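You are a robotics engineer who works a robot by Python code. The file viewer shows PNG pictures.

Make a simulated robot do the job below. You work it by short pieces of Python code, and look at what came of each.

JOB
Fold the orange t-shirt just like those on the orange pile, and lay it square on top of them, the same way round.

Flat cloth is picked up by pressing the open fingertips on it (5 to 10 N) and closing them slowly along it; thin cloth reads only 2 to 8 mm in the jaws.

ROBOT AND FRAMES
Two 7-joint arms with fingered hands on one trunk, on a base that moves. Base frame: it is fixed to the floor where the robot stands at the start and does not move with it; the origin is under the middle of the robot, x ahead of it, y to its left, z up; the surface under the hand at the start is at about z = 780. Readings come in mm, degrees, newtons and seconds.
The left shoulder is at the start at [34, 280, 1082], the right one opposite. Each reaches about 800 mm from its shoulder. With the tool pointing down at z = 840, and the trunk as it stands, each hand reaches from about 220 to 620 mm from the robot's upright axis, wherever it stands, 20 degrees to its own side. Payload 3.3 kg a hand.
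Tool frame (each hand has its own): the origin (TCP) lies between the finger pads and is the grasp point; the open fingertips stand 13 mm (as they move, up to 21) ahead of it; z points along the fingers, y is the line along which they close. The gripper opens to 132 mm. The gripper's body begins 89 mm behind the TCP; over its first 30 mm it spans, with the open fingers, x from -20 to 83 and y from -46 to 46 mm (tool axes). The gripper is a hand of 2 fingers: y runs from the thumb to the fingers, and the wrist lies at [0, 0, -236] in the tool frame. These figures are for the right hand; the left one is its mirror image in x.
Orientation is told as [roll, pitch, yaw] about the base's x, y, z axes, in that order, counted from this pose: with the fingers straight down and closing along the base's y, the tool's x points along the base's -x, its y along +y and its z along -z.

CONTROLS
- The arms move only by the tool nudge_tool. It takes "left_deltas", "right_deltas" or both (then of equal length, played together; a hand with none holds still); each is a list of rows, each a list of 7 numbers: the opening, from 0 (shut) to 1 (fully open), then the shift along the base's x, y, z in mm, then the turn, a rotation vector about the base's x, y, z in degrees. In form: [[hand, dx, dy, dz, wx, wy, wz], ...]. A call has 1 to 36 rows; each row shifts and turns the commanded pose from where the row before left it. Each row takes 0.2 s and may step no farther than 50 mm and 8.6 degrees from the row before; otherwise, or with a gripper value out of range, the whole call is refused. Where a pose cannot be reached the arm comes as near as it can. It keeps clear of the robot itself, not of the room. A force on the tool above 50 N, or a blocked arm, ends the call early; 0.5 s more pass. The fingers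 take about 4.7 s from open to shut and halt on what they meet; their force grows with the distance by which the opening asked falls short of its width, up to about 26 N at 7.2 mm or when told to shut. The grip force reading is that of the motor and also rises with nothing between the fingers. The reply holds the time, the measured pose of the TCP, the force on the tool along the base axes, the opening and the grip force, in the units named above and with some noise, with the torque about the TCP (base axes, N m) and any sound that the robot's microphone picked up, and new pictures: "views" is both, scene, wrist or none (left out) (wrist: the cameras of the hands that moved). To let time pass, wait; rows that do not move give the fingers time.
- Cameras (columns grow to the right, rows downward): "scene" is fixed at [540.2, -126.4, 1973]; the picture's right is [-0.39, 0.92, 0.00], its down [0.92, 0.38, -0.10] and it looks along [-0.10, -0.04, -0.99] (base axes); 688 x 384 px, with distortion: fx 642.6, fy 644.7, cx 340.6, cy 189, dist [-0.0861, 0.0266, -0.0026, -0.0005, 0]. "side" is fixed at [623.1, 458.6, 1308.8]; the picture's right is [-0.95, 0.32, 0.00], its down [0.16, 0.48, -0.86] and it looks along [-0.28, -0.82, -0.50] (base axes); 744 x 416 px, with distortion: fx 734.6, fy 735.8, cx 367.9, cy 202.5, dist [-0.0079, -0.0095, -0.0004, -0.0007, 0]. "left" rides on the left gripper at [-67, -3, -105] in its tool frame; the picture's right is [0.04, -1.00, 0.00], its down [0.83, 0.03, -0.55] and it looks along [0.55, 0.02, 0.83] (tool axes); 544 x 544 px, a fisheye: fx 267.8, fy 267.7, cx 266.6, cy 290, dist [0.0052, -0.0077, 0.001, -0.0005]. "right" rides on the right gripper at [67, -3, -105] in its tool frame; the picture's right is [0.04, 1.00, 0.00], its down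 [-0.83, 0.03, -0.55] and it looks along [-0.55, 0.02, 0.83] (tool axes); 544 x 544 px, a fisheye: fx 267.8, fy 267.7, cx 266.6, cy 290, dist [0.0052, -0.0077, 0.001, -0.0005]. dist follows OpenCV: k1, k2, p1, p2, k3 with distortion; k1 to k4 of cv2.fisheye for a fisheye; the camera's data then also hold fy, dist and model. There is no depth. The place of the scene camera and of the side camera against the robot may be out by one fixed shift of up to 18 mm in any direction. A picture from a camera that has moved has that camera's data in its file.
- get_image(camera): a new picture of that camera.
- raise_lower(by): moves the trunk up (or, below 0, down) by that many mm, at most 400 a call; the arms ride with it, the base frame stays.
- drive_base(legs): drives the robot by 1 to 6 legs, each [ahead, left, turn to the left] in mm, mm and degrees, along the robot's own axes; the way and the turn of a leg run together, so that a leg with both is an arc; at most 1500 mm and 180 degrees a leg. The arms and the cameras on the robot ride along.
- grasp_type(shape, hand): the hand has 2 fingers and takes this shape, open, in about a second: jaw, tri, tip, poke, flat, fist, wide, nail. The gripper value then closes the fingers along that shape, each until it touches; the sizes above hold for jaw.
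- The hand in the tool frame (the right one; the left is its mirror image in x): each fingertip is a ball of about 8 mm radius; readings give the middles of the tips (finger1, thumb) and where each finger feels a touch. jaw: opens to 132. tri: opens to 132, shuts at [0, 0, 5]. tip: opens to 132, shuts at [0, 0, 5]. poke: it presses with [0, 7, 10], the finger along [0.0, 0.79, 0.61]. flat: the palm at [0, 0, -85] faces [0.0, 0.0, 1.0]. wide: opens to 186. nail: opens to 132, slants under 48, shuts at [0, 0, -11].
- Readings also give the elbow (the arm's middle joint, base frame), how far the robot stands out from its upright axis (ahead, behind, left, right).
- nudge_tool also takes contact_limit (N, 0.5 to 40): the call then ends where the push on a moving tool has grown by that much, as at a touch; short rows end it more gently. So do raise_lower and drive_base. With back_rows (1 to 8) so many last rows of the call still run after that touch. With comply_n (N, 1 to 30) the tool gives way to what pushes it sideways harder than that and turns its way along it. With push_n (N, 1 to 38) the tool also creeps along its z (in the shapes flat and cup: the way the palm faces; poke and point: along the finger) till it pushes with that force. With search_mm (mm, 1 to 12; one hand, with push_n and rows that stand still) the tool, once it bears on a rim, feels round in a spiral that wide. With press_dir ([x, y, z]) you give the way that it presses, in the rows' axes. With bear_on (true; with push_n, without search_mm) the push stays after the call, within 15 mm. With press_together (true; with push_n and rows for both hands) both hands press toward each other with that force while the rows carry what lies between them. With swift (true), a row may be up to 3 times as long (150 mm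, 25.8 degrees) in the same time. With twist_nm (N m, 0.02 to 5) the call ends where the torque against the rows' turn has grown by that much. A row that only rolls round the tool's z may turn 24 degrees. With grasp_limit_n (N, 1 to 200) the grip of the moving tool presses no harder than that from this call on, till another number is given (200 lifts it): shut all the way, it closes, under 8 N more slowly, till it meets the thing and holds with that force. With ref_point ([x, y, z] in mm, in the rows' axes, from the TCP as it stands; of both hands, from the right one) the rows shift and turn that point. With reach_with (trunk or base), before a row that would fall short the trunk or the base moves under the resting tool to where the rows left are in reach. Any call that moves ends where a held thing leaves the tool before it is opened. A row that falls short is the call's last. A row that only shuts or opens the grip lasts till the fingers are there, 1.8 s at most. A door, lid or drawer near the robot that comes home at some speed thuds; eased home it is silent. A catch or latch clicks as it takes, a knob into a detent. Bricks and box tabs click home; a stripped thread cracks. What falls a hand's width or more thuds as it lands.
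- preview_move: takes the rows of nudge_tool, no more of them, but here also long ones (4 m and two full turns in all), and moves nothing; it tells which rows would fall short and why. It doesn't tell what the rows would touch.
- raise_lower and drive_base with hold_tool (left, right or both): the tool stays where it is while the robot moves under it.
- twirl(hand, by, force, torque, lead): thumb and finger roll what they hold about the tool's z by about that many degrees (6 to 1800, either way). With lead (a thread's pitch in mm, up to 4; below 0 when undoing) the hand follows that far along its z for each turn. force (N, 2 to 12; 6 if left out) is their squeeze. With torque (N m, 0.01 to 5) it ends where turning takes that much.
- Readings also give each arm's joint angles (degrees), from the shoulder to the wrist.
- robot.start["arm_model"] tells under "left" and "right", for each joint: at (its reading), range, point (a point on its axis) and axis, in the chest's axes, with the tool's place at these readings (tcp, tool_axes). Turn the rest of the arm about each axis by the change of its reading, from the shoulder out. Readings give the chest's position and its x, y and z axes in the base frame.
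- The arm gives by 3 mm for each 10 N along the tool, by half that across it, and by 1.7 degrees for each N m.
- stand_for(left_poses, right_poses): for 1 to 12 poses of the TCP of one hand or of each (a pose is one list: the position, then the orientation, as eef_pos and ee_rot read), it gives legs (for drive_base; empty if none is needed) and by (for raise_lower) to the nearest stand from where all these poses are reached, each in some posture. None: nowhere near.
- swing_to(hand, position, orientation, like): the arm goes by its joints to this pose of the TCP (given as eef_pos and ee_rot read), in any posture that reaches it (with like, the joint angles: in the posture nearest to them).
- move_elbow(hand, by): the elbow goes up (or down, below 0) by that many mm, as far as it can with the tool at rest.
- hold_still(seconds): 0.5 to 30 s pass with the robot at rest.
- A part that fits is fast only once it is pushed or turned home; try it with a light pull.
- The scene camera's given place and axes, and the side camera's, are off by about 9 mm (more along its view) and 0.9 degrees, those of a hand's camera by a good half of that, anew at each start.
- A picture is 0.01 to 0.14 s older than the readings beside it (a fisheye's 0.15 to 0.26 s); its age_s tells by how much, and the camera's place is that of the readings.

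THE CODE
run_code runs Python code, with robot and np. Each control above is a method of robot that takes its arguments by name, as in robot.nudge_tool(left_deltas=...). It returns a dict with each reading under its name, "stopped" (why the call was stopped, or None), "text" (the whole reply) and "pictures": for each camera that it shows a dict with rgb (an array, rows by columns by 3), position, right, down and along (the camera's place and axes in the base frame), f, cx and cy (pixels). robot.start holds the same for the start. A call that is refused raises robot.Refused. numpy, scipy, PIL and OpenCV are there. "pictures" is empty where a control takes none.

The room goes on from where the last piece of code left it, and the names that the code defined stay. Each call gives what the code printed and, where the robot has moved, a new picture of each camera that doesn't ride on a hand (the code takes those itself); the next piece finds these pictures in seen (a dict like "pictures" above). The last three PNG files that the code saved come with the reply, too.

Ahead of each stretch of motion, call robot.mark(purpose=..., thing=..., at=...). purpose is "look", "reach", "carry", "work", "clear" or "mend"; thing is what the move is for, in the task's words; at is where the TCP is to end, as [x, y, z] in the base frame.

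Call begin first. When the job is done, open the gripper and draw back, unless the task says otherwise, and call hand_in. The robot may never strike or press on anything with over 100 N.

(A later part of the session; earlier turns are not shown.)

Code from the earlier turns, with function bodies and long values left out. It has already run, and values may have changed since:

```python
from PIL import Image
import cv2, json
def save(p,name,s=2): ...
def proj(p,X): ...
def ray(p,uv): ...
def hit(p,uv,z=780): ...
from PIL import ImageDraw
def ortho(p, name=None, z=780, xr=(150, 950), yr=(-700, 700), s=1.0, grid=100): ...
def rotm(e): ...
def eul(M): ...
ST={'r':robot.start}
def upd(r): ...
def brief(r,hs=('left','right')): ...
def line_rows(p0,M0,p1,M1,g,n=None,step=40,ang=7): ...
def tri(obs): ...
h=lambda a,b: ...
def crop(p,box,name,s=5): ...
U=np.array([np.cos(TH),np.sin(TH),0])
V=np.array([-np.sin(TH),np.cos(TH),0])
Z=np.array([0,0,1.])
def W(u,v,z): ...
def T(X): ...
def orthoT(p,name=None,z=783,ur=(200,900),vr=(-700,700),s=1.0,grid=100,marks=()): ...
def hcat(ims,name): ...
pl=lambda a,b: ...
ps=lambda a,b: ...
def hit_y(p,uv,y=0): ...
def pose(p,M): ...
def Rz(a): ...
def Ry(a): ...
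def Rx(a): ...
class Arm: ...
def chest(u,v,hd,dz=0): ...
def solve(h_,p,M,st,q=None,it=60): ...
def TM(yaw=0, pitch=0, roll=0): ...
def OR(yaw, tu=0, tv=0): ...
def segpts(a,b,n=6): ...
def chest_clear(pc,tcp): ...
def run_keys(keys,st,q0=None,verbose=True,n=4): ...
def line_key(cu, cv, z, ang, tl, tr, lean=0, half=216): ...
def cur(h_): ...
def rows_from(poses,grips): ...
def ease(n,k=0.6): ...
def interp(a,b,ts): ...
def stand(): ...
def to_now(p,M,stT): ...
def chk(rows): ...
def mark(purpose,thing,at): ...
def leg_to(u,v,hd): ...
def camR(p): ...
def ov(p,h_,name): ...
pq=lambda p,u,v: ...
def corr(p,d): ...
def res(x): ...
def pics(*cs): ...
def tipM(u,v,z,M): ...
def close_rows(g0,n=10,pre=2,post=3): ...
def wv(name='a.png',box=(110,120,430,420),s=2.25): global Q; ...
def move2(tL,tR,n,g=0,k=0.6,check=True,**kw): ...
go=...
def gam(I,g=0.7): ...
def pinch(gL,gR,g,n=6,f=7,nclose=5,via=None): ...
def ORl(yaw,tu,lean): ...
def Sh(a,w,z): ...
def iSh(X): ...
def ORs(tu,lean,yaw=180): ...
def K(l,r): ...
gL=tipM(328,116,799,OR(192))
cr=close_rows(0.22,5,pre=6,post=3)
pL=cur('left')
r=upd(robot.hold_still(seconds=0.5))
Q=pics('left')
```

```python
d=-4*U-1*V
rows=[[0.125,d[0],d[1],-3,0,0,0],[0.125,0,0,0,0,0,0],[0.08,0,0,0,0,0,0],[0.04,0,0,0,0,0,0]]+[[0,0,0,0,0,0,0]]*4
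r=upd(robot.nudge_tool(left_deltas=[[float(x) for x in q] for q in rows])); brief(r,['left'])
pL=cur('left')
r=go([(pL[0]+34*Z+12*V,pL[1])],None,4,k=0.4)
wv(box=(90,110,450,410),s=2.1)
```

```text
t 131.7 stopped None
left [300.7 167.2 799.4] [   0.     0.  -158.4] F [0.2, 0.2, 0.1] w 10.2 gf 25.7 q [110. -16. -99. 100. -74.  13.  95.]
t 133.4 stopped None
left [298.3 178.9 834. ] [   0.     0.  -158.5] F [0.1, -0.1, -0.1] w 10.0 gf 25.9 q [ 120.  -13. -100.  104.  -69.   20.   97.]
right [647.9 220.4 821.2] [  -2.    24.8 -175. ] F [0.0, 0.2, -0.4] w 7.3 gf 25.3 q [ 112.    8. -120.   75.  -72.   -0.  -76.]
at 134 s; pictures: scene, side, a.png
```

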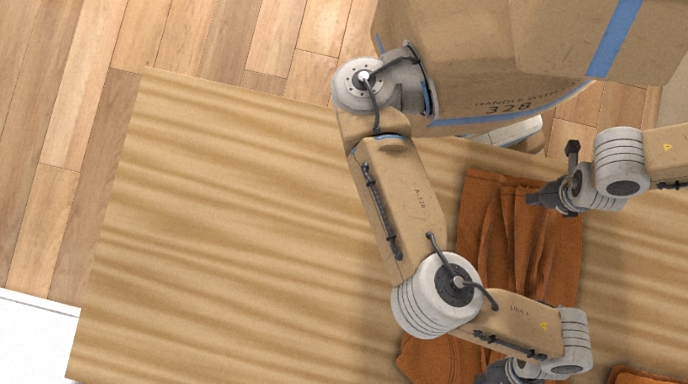

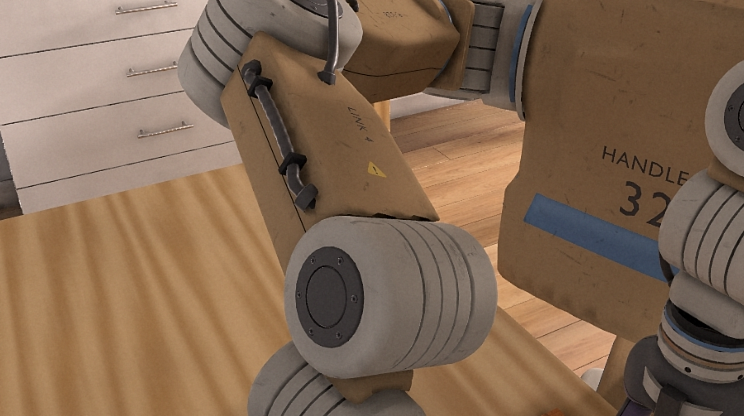

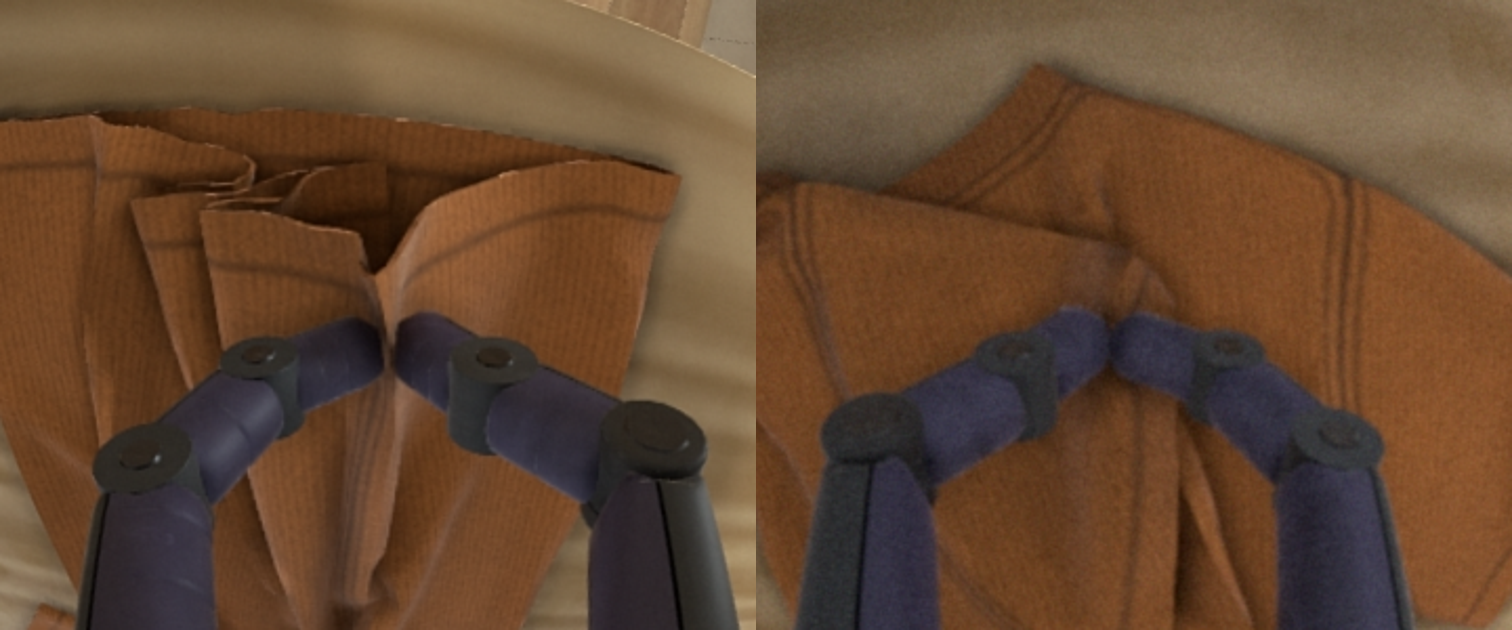

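```python
print(iSh(cur('left')[0]),iSh(cur('right')[0]))
mark('mend','orange t-shirt',Sh(22,382,815))
r=go([(Sh(38,240,878),OR(189,0,2)),(Sh(28,315,878),OR(186,0,5)),(Sh(22,380,820),OR(184,0,8))],
     [(Sh(390,215,895),ORs(25,10)),(Sh(382,320,935),ORs(28,28)),(Sh(376,412,905),ORs(32,48))],16,s=[0,.3,.65,1],k=0.5)
wv(box=(0,0,544,544),s=1.4)
Q['scene']=pics('scene')['scene']
gam(orthoT(Q['scene'],ur=(230,730),vr=(-100,400),s=2,grid=50,z=785)).save('b.png')
```

```text
[ 45.99609724 185.06508584 834.        ] [395.76649525 145.02662094 821.2       ]
t 139.0 stopped None
left [230.4 363.5 820.3] [  -8.1    0.4 -166.1] F [-0.1, 0.1, 0.0] w 9.9 gf 25.8 q [ 123.   12. -115.  119.  -68.   13.   73.]
right [566.7 476.4 905.5] [-52.6  21.  168.1] F [-0.1, -0.1, -0.5] w 7.3 gf 25.7 q [ 105.   -4. -110.   58.  -38.  -20.  -72.]
at 139 s; pictures: scene, side, a.png, b.png
```

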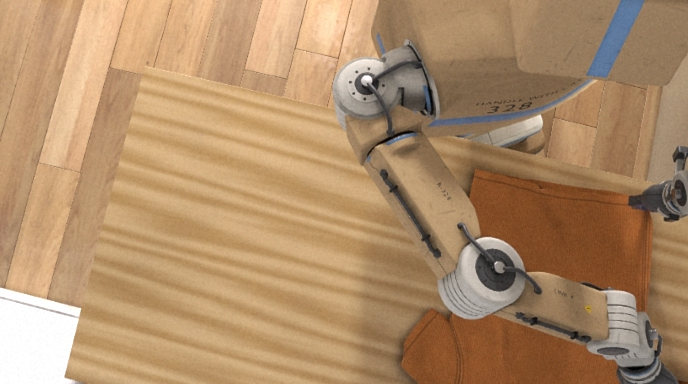

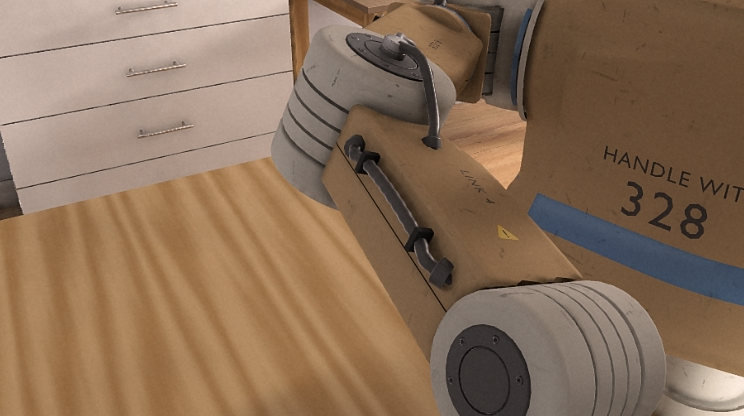

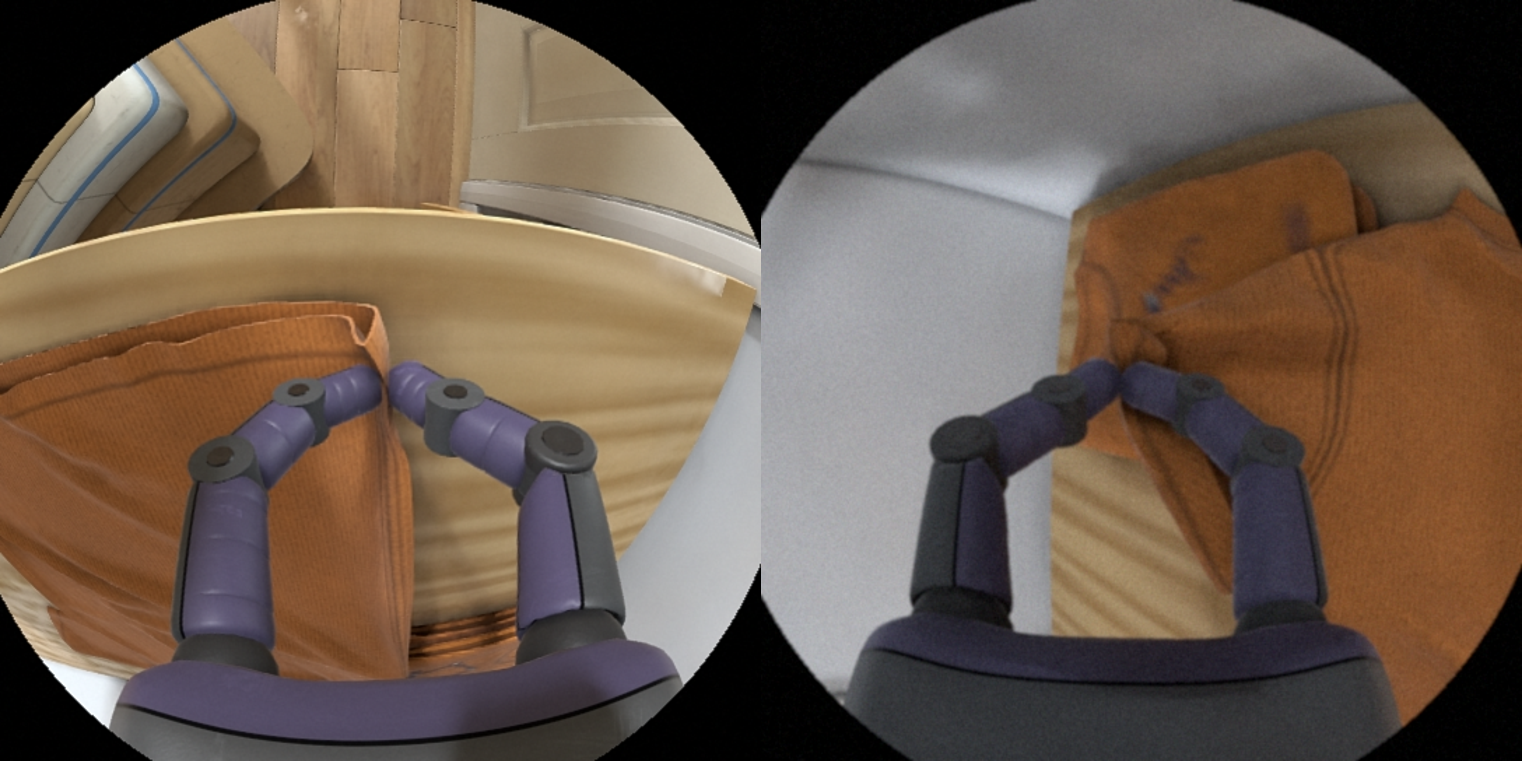

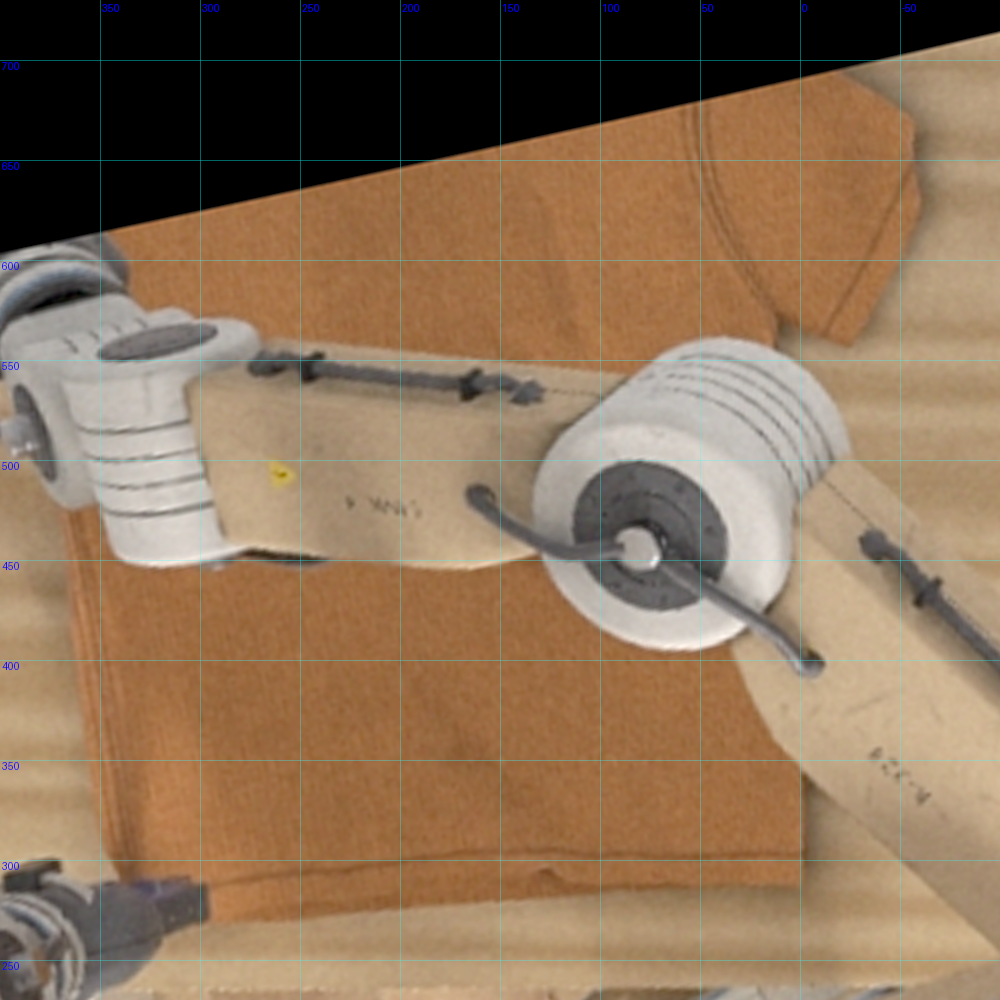

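```python
FA=np.radians(2.8); FO=(280,182)
def F(a,w,z): return W(FO[0]+a*np.cos(FA)-w*np.sin(FA),FO[1]+a*np.sin(FA)+w*np.cos(FA),z)
def iF(X):
    t=T(X); du,dv=t[0]-FO[0],t[1]-FO[1]; return np.array([du*np.cos(FA)+dv*np.sin(FA),-du*np.sin(FA)+dv*np.cos(FA),t[2]])
print(iF(cur('left')[0]),iF(cur('right')[0]))
mark('work','orange t-shirt',F(20,20,803))
r=go([(F(17,105,850),OR(184,0,4)),(F(19,58,845),OR(183,0,0)),(F(20,20,805),OR(183,0,-5))],
     [(F(366,95,920),ORs(28,28)),(F(365,10,885),ORs(25,10)),(F(364,-56,810),ORs(25,0))],15,s=[0,.3,.65,1],k=0.6)
wv(box=(0,0,544,544),s=1.4)
Q['scene']=pics('scene')['scene']
gam(orthoT(Q['scene'],ur=(230,730),vr=(-100,400),s=2,grid=50,z=785)).save('b.png')
```

```text
[ 14.5252078  137.44057234 820.3       ] [367.22371344 175.49138204 905.5       ]
t 142.5 stopped None
left [260.2 249.5 804.8] [   5.    -0.3 -167.5] F [0.3, 0.3, 0.0] w 9.9 gf 25.6 q [ 116.    5. -108.  117.  -61.   14.   81.]
right [613.1 249.  809.9] [   0.    24.7 -166.4] F [0.1, 0.2, -0.5] w 7.1 gf 26.0 q [ 110.    3. -118.   73.  -72.   -2.  -81.]
at 144 s; pictures: scene, side, a.png, b.png
```

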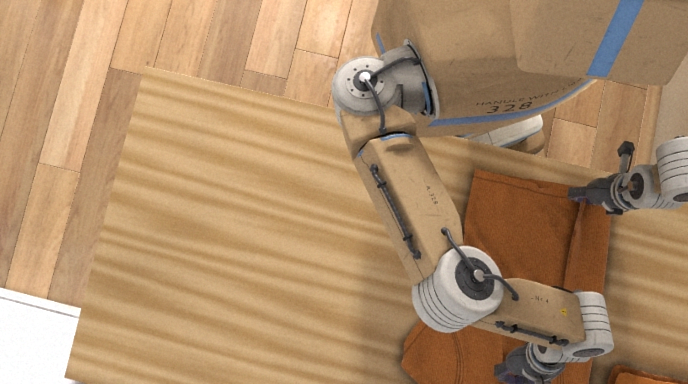

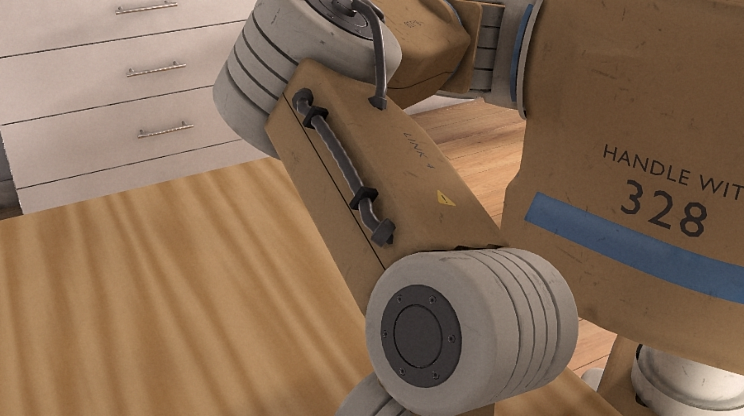

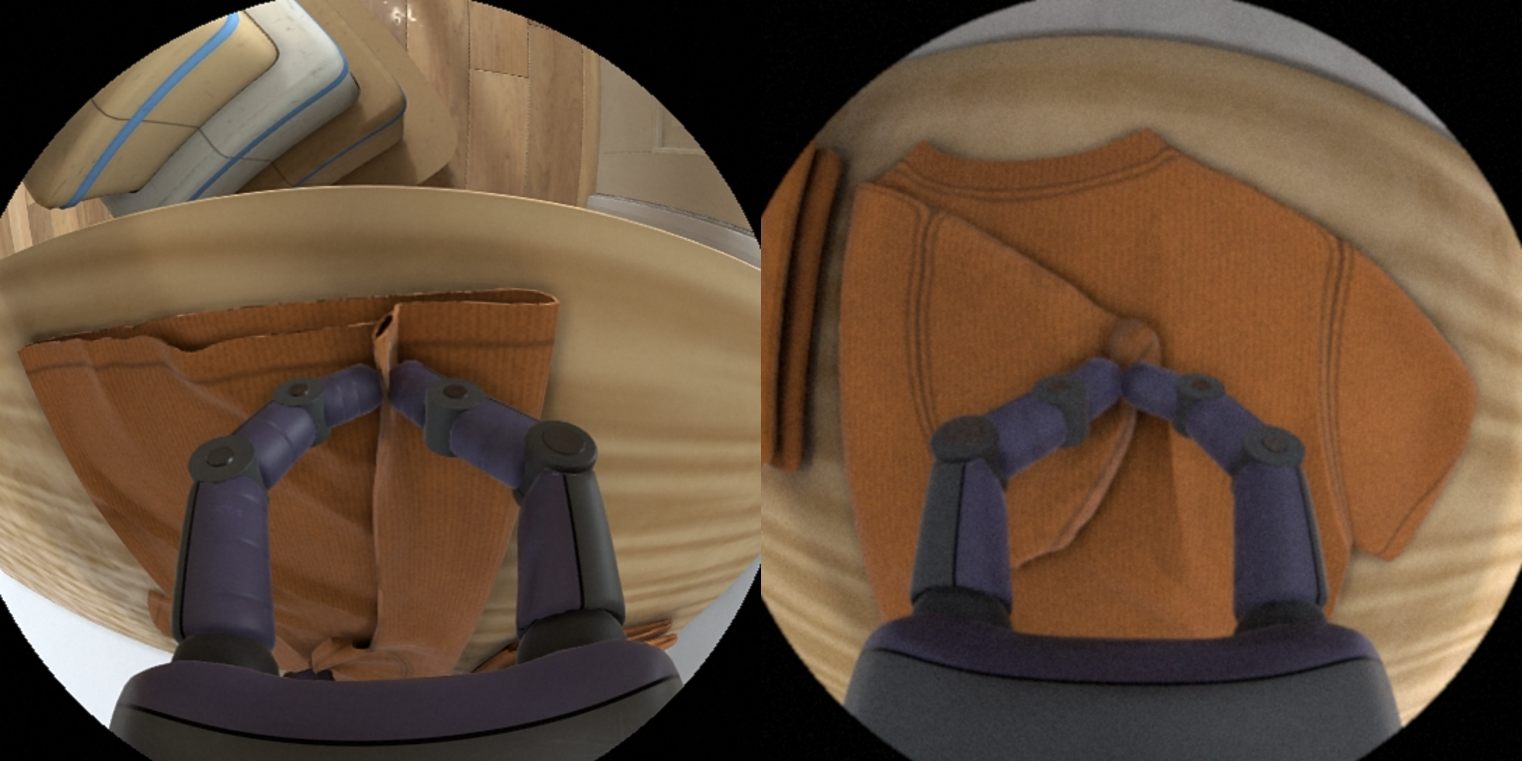

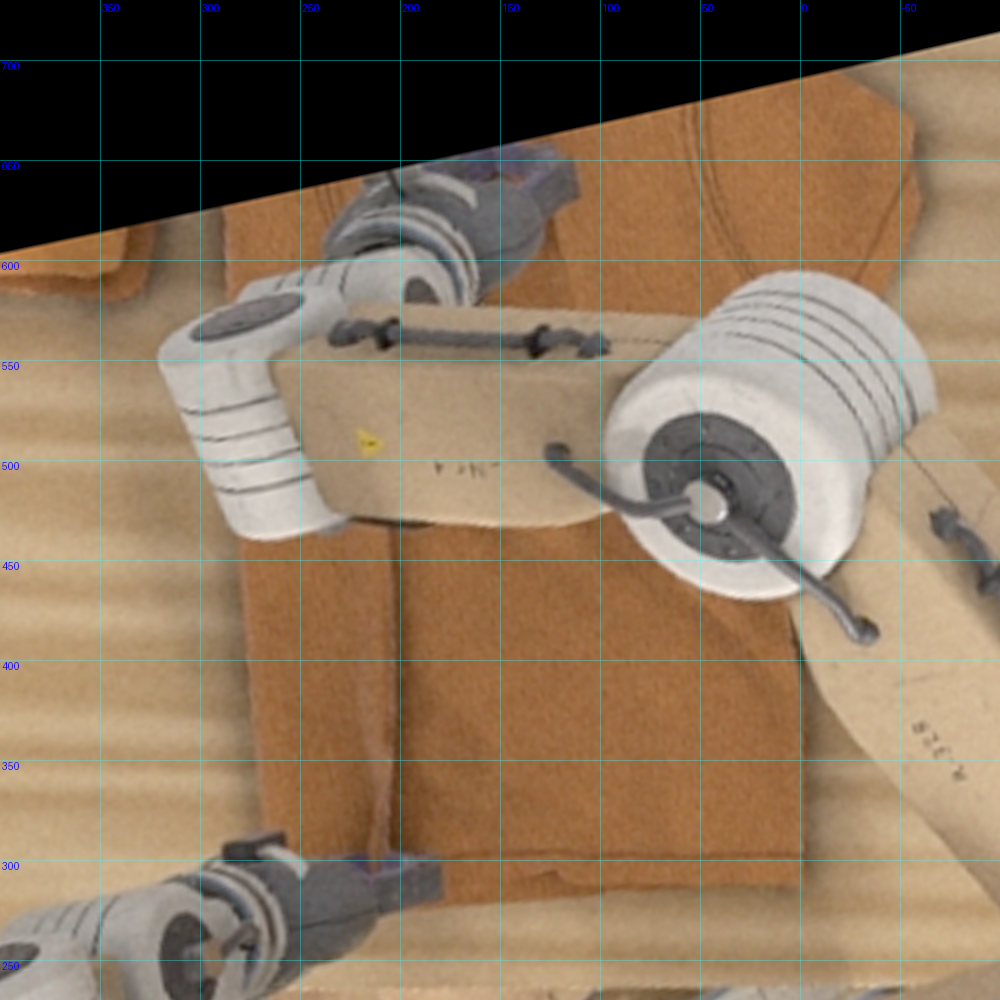

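```python
def orthoF(p,ar,wr,z=785,s=2,grid=50):
    As=np.arange(ar[1],ar[0],-1/s); Ws=np.arange(wr[1],wr[0],-1/s); Ww,Aa=np.meshgrid(Ws,As)
    o=F(0,0,z); X=o+Aa[...,None]*(F(1,0,z)-o)+Ww[...,None]*(F(0,1,z)-o)
    uv=proj(p,X).astype(np.float32); I=gam(Image.fromarray(cv2.remap(p['rgb'],uv[...,0],uv[...,1],cv2.INTER_CUBIC))); D=ImageDraw.Draw(I,'RGBA')
    for x in range(int(np.ceil(ar[0]/grid)*grid),ar[1],grid):
        D.line([(0,(ar[1]-x)*s),(I.width,(ar[1]-x)*s)],fill=(0,255,255,70)); D.text((2,(ar[1]-x)*s),str(x),fill=(0,0,255,255))
    for y in range(int(np.ceil(wr[0]/grid)*grid),wr[1],grid):
        D.line([((wr[1]-y)*s,0),((wr[1]-y)*s,I.height)],fill=(0,255,255,70)); D.text(((wr[1]-y)*s+2,2),str(y),fill=(0,0,255,255))
    return I
orthoF(Q['right'],(240,520),(-300,150),s=3,z=786).save('a.png')
orthoF(Q['left'],(-30,150),(-200,120),s=4,z=784,grid=20).save('b.png')
```

```text
at 144 s; pictures: a.png, b.png
```

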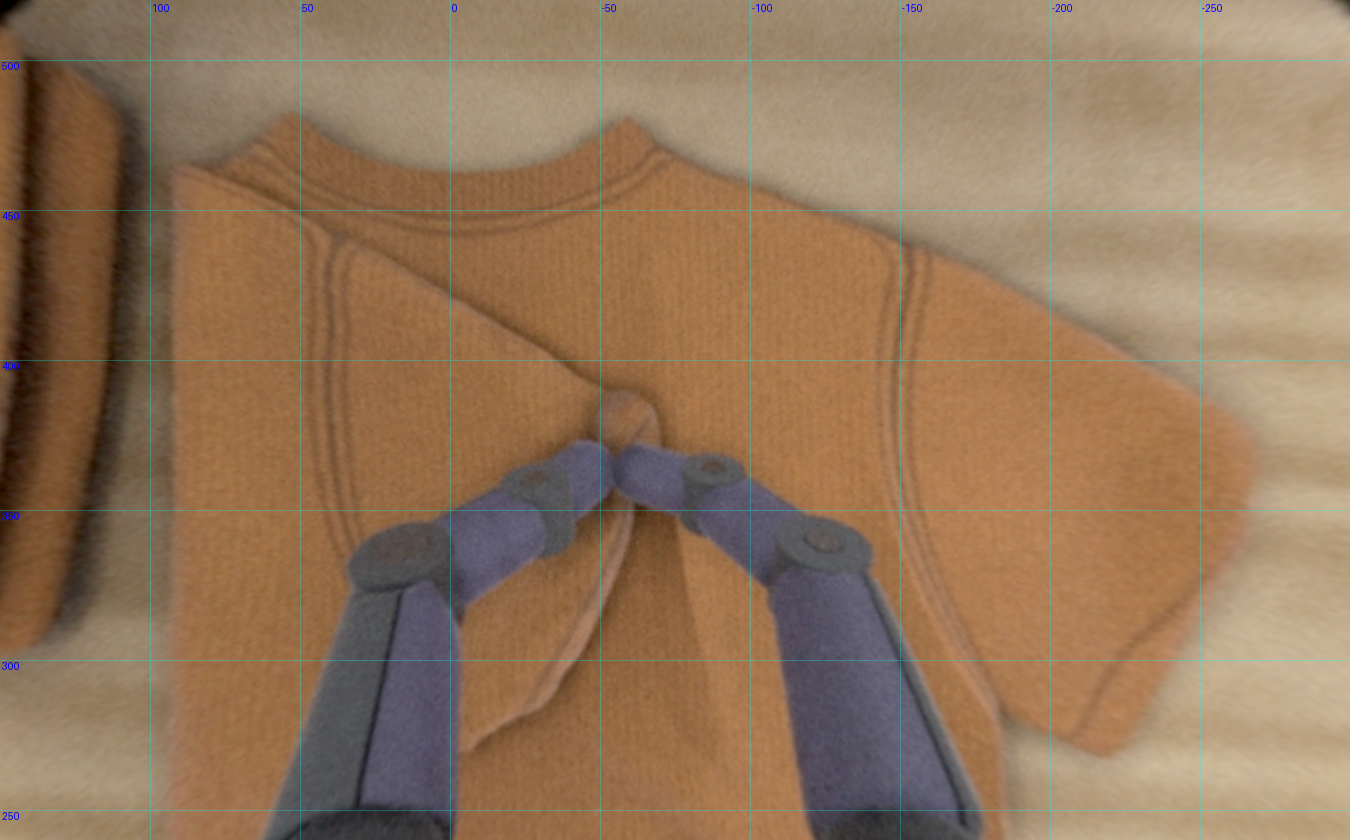

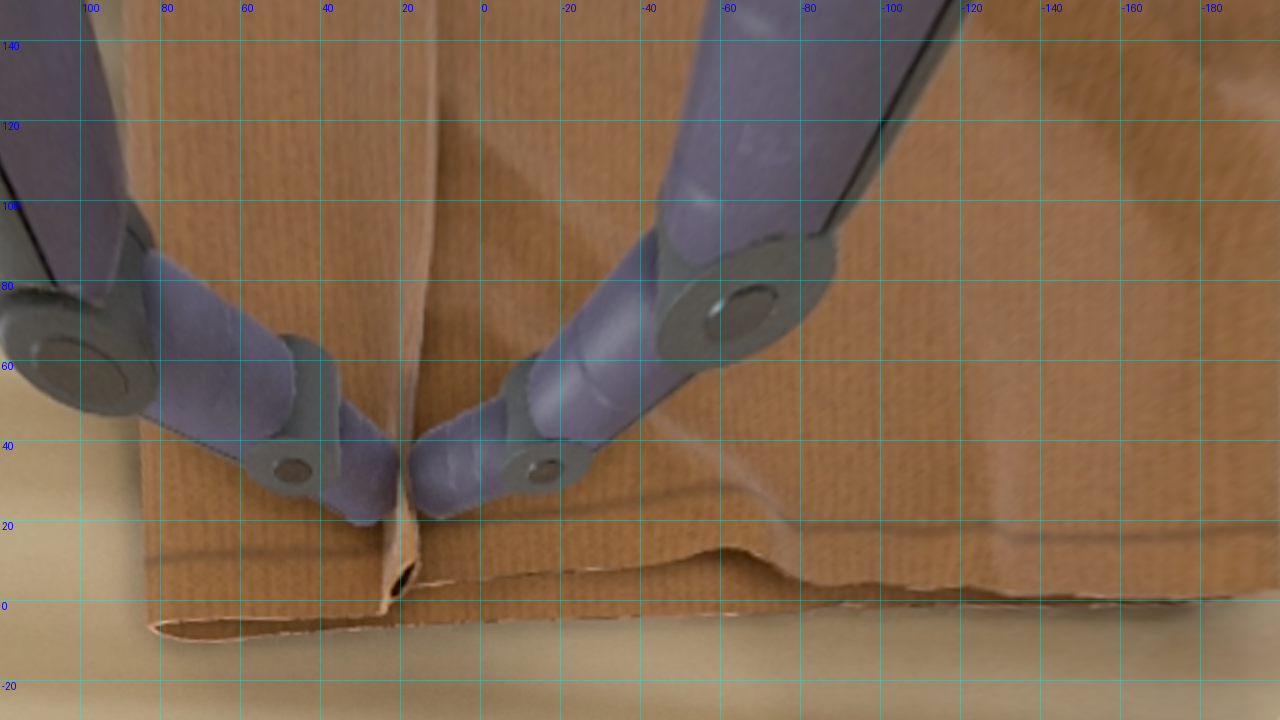

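```python
r=go([(F(20,26,801),OR(183,0,-5))],[(F(364,-56,806),ORs(25,0))],2,k=0)
mark('clear','orange t-shirt',F(20,10,860))
op=[[0.22,0,0,0,0,0,0]]*3
r=upd(robot.nudge_tool(left_deltas=op,right_deltas=op)); print(r['left_fingertips'],r['right_fingertips'])
mark('reach','orange t-shirt',F(20,-162,795))
r=go([(F(20,22,835),OR(183,0,-3)),(F(22,-40,865),OR(183,0,0))],[(F(362,-58,840),ORs(25,0)),(F(358,-135,875),ORs(22,0))],7,g=0.22,s=[0,.35,1])
r=upd(robot.drive_base(legs=[leg_to(95,-112,33.6)])); brief(r); print(stand(),iF(cur('left')[0]),iF(cur('right')[0]))
Q=pics('left','right','scene')
orthoF(Q['right'],(200,520),(-320,150),s=3,z=785).save('a.png')
orthoF(Q['left'],(-30,150),(-220,120),s=4,z=783,grid=20).save('b.png')
```

```text
t 145.6 stopped None
left [260.1 256.2 800.9] [   5.1   -0.2 -167.4] F [0.2, 0.1, -0.1] w 9.9 gf 26.2 q [ 116.    6. -109.  116.  -61.   13.   80.]
right [613.6 249.9 806.2] [   0.    25.2 -166.9] F [-0.1, 0.6, -0.3] w 7.1 gf 25.7 q [ 109.    2. -118.   72.  -72.   -2.  -80.]
[[-0.6, 22.2, 5.0], [-0.9, -22.8, 5.1]] [[0.0, 23.4, 4.8], [-0.3, -23.5, 5.1]]
t 149.0 stopped None
left [276.5 192.2 865.1] [   0.     0.  -167.4] F [0.0, 0.2, 0.1] w 30.3 gf 0.0 q [126.  -8. -98. 111. -66.  25.  91.]
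right [624.2 171.1 874.9] [-1.000e-01  2.210e+01 -1.666e+02] F [0.4, -0.1, 0.0] w 30.4 gf 0.1 q [ 126.   17. -122.   96.  -71.    6.  -75.]
t 150.6 stopped None
left [295.2  88.4 865.1] [-1.000e-01  0.000e+00 -1.675e+02] F [0.0, 0.2, 0.2] w 30.3 gf 0.1 q [126.  -8. -98. 111. -66.  24.  91.]
right [643.5  67.9 875.3] [-1.000e-01  2.210e+01 -1.667e+02] F [-0.2, 0.2, -0.4] w 30.4 gf 0.1 q [ 126.   17. -122.   96.  -71.    6.  -75.]
(np.float64(94.95455359944255), np.float64(-117.37922623160622), 33.8, 0.0) [  18.73988293 -145.15682063  865.1       ] [ 354.51276326 -239.97091679  875.3       ]
at 151 s; pictures: scene, side, a.png, b.png
```

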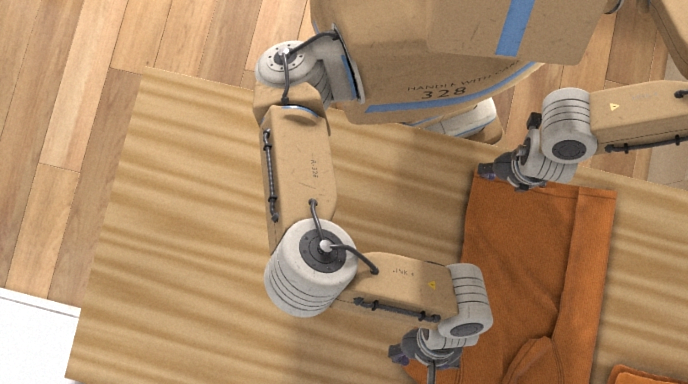

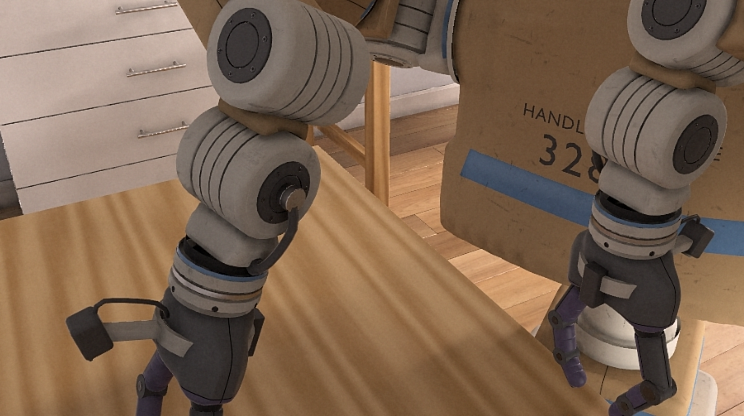

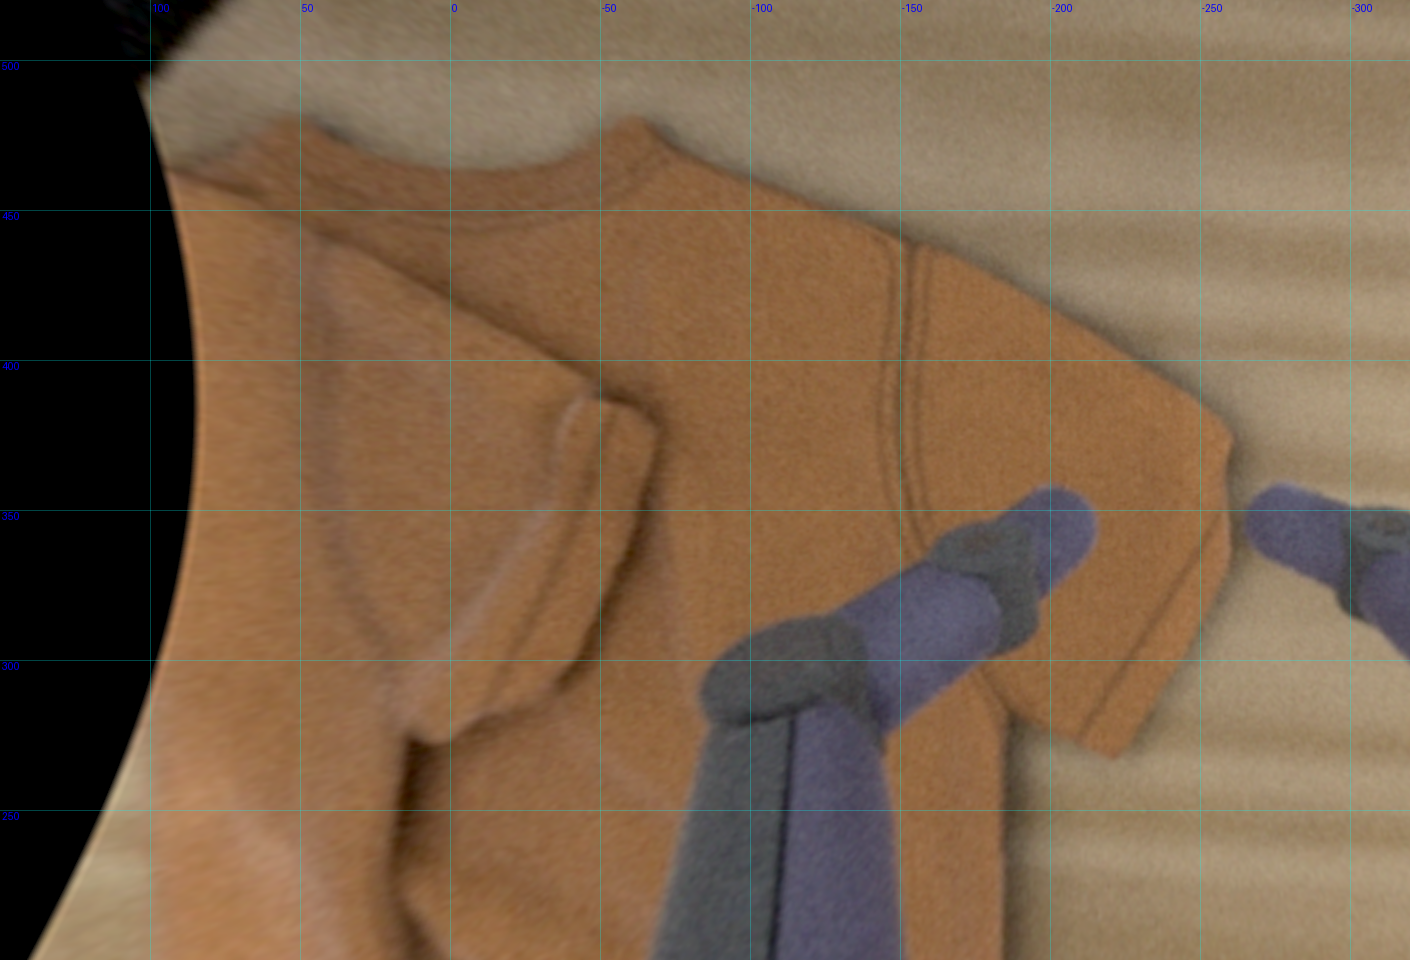

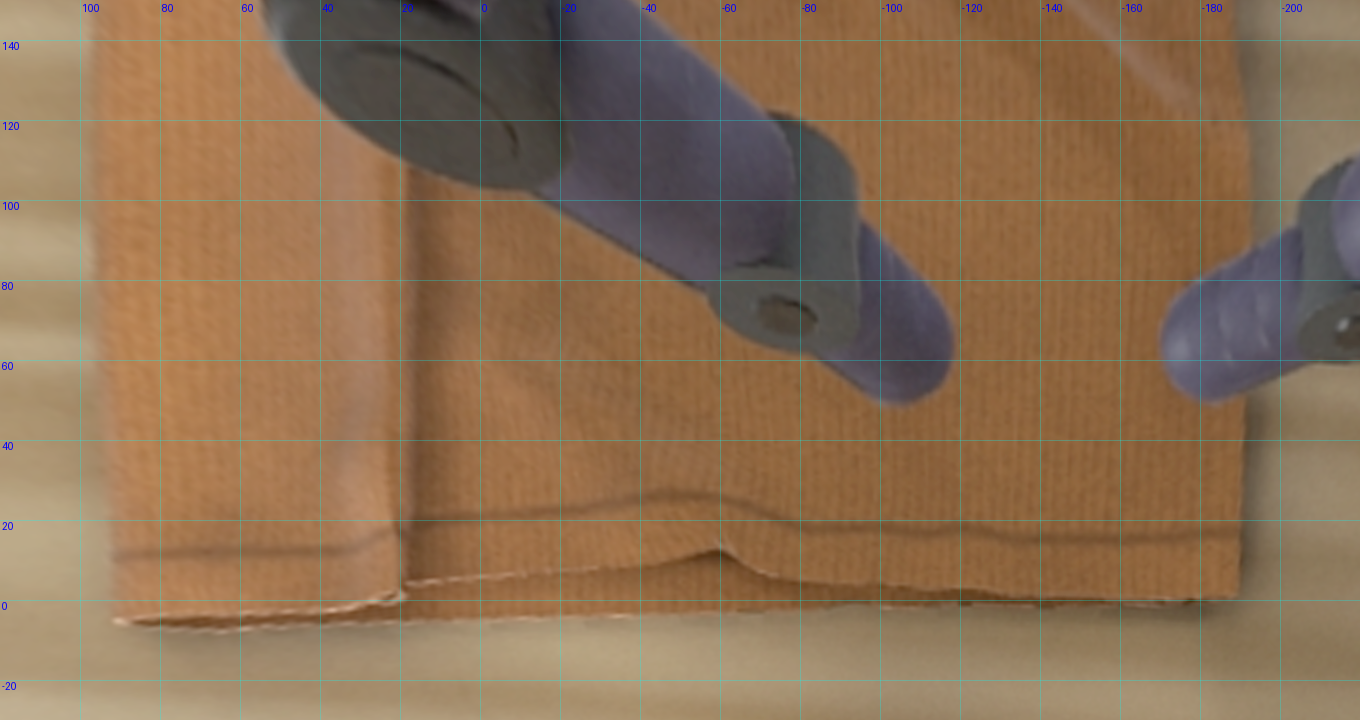

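```python
def tipF(a,w,z,M): return (F(a,w,z)-5*M[:,2],M)
gL=tipF(20,-168,795,OR(183)); gR=tipF(352,-236,796,ORs(22,0))
pinch(gL,gR,0.23,n=6,nclose=5)
mark('work','orange t-shirt',F(20,-45,803))
r=go([(F(20,-156,826),OR(183,0,0))],[(F(352,-215,832),ORs(22,0))],4,k=0.4)
wv(box=(60,100,480,420),s=1.8)
```

```text
t 152.8 stopped None
left [300.2  68.2 799.6] [ 0.000e+00  1.000e-01 -1.674e+02] F [0.1, 0.2, 0.0] w 30.3 gf 0.1 q [ 117.  -15. -104.  108.  -64.   15.   93.]
right [637.8  71.9 801. ] [-1.000e-01  2.200e+01 -1.666e+02] F [0.2, 0.1, 0.2] w 31.5 gf 0.0 q [ 116.   15. -125.   95.  -67.   -3.  -72.]
t 157.0 stopped None
left [299.9  68.9 792.5] [-1.000e-01  1.000e-01 -1.674e+02] F [-0.8, 1.2, 7.5] w 11.2 gf 26.2 q [ 116.  -15. -105.  108.  -64.   14.   93.]
right [637.6  73.3 793.2] [  -0.4   22.2 -166.8] F [-0.1, 2.4, 6.2] w 10.4 gf 25.7 q [ 115.   15. -125.   95.  -66.   -4.  -72.]
[[0.3, 7.1, 2.6], [0.5, -9.4, 2.0]] [[0.0, 7.3, 3.2], [-0.2, -10.2, 1.7]]
t 158.3 stopped None
left [299.   76.8 824.5] [ 0.000e+00  1.000e-01 -1.674e+02] F [0.1, 0.2, -0.1] w 11.1 gf 25.7 q [ 120.  -12. -101.  110.  -66.   18.   92.]
right [635.7  90.3 829. ] [   0.3   22.  -166.5] F [0.1, 0.2, -0.2] w 8.7 gf 11.8 q [ 118.   12. -123.   90.  -69.    2.  -74.]
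at 159 s; pictures: scene, side, a.png
```

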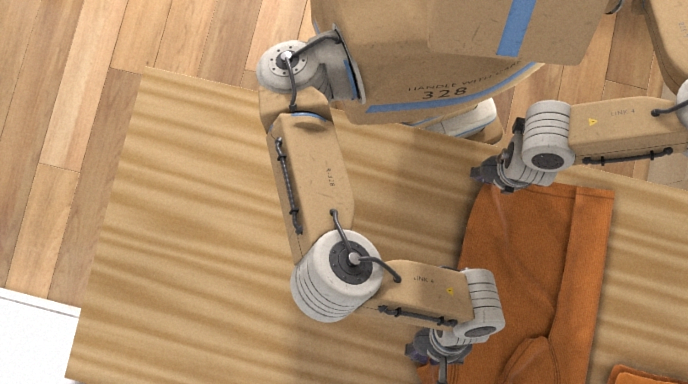

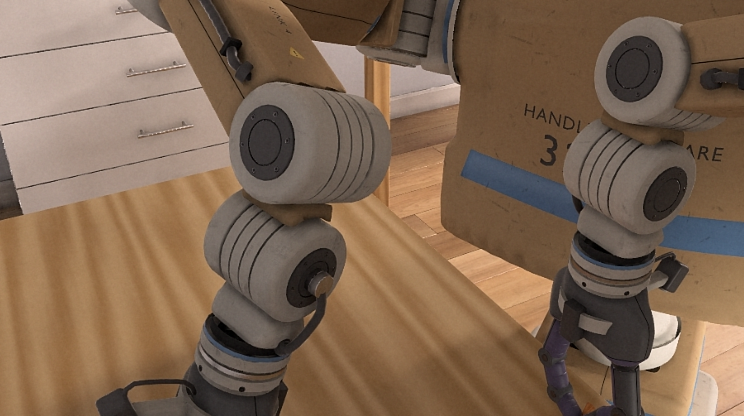

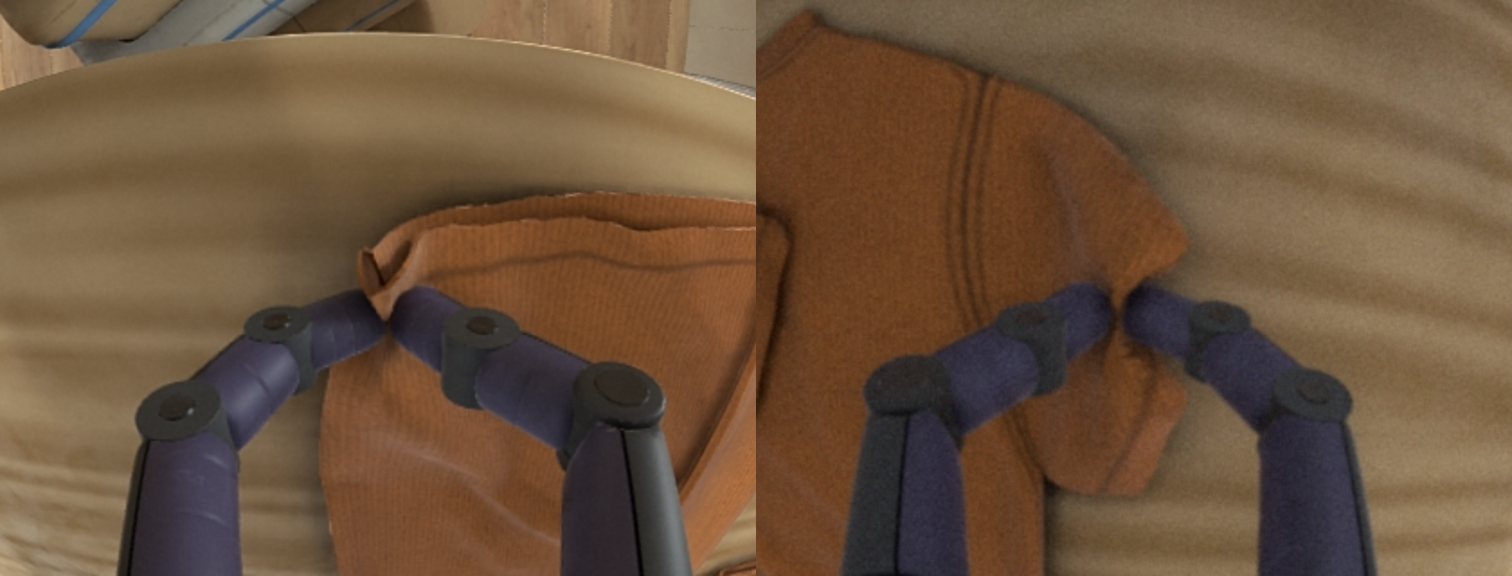

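```python
r=go([(F(20,-118,848),OR(183,0,-2)),(F(20,-78,843),OR(183,0,-6)),(F(20,-44,805),OR(183,0,-10))],
     [(F(352,-135,895),ORs(24,6)),(F(352,-45,882),ORs(27,18)),(F(352,24,815),ORs(30,28))],15,s=[0,.33,.67,1],k=0.6)
Q=pics('left','right','scene')
orthoF(Q['right'],(200,520),(-200,150),s=3,z=786).save('a.png')
orthoF(Q['left'],(-30,150),(-160,120),s=4,z=784,grid=20).save('b.png')
orthoF(Q['scene'],(-30,420),(-200,200),s=2,z=786).save('c.png')
```

```text
t 162.7 stopped None
left [275.  187.3 804.6] [   9.9   -0.5 -167.5] F [0.4, -0.1, 0.2] w 11.1 gf 25.9 q [ 114.   16. -109.  115.  -60.   16.   70.]
right [584.3 325.5 814.5] [-31.6  26.2 178.4] F [-0.4, 0.3, 0.4] w 5.3 gf 11.5 q [ 103.  -12. -122.   51.  -47.   -8.  -73.]
at 163 s; pictures: scene, side, a.png, b.png, c.png
```

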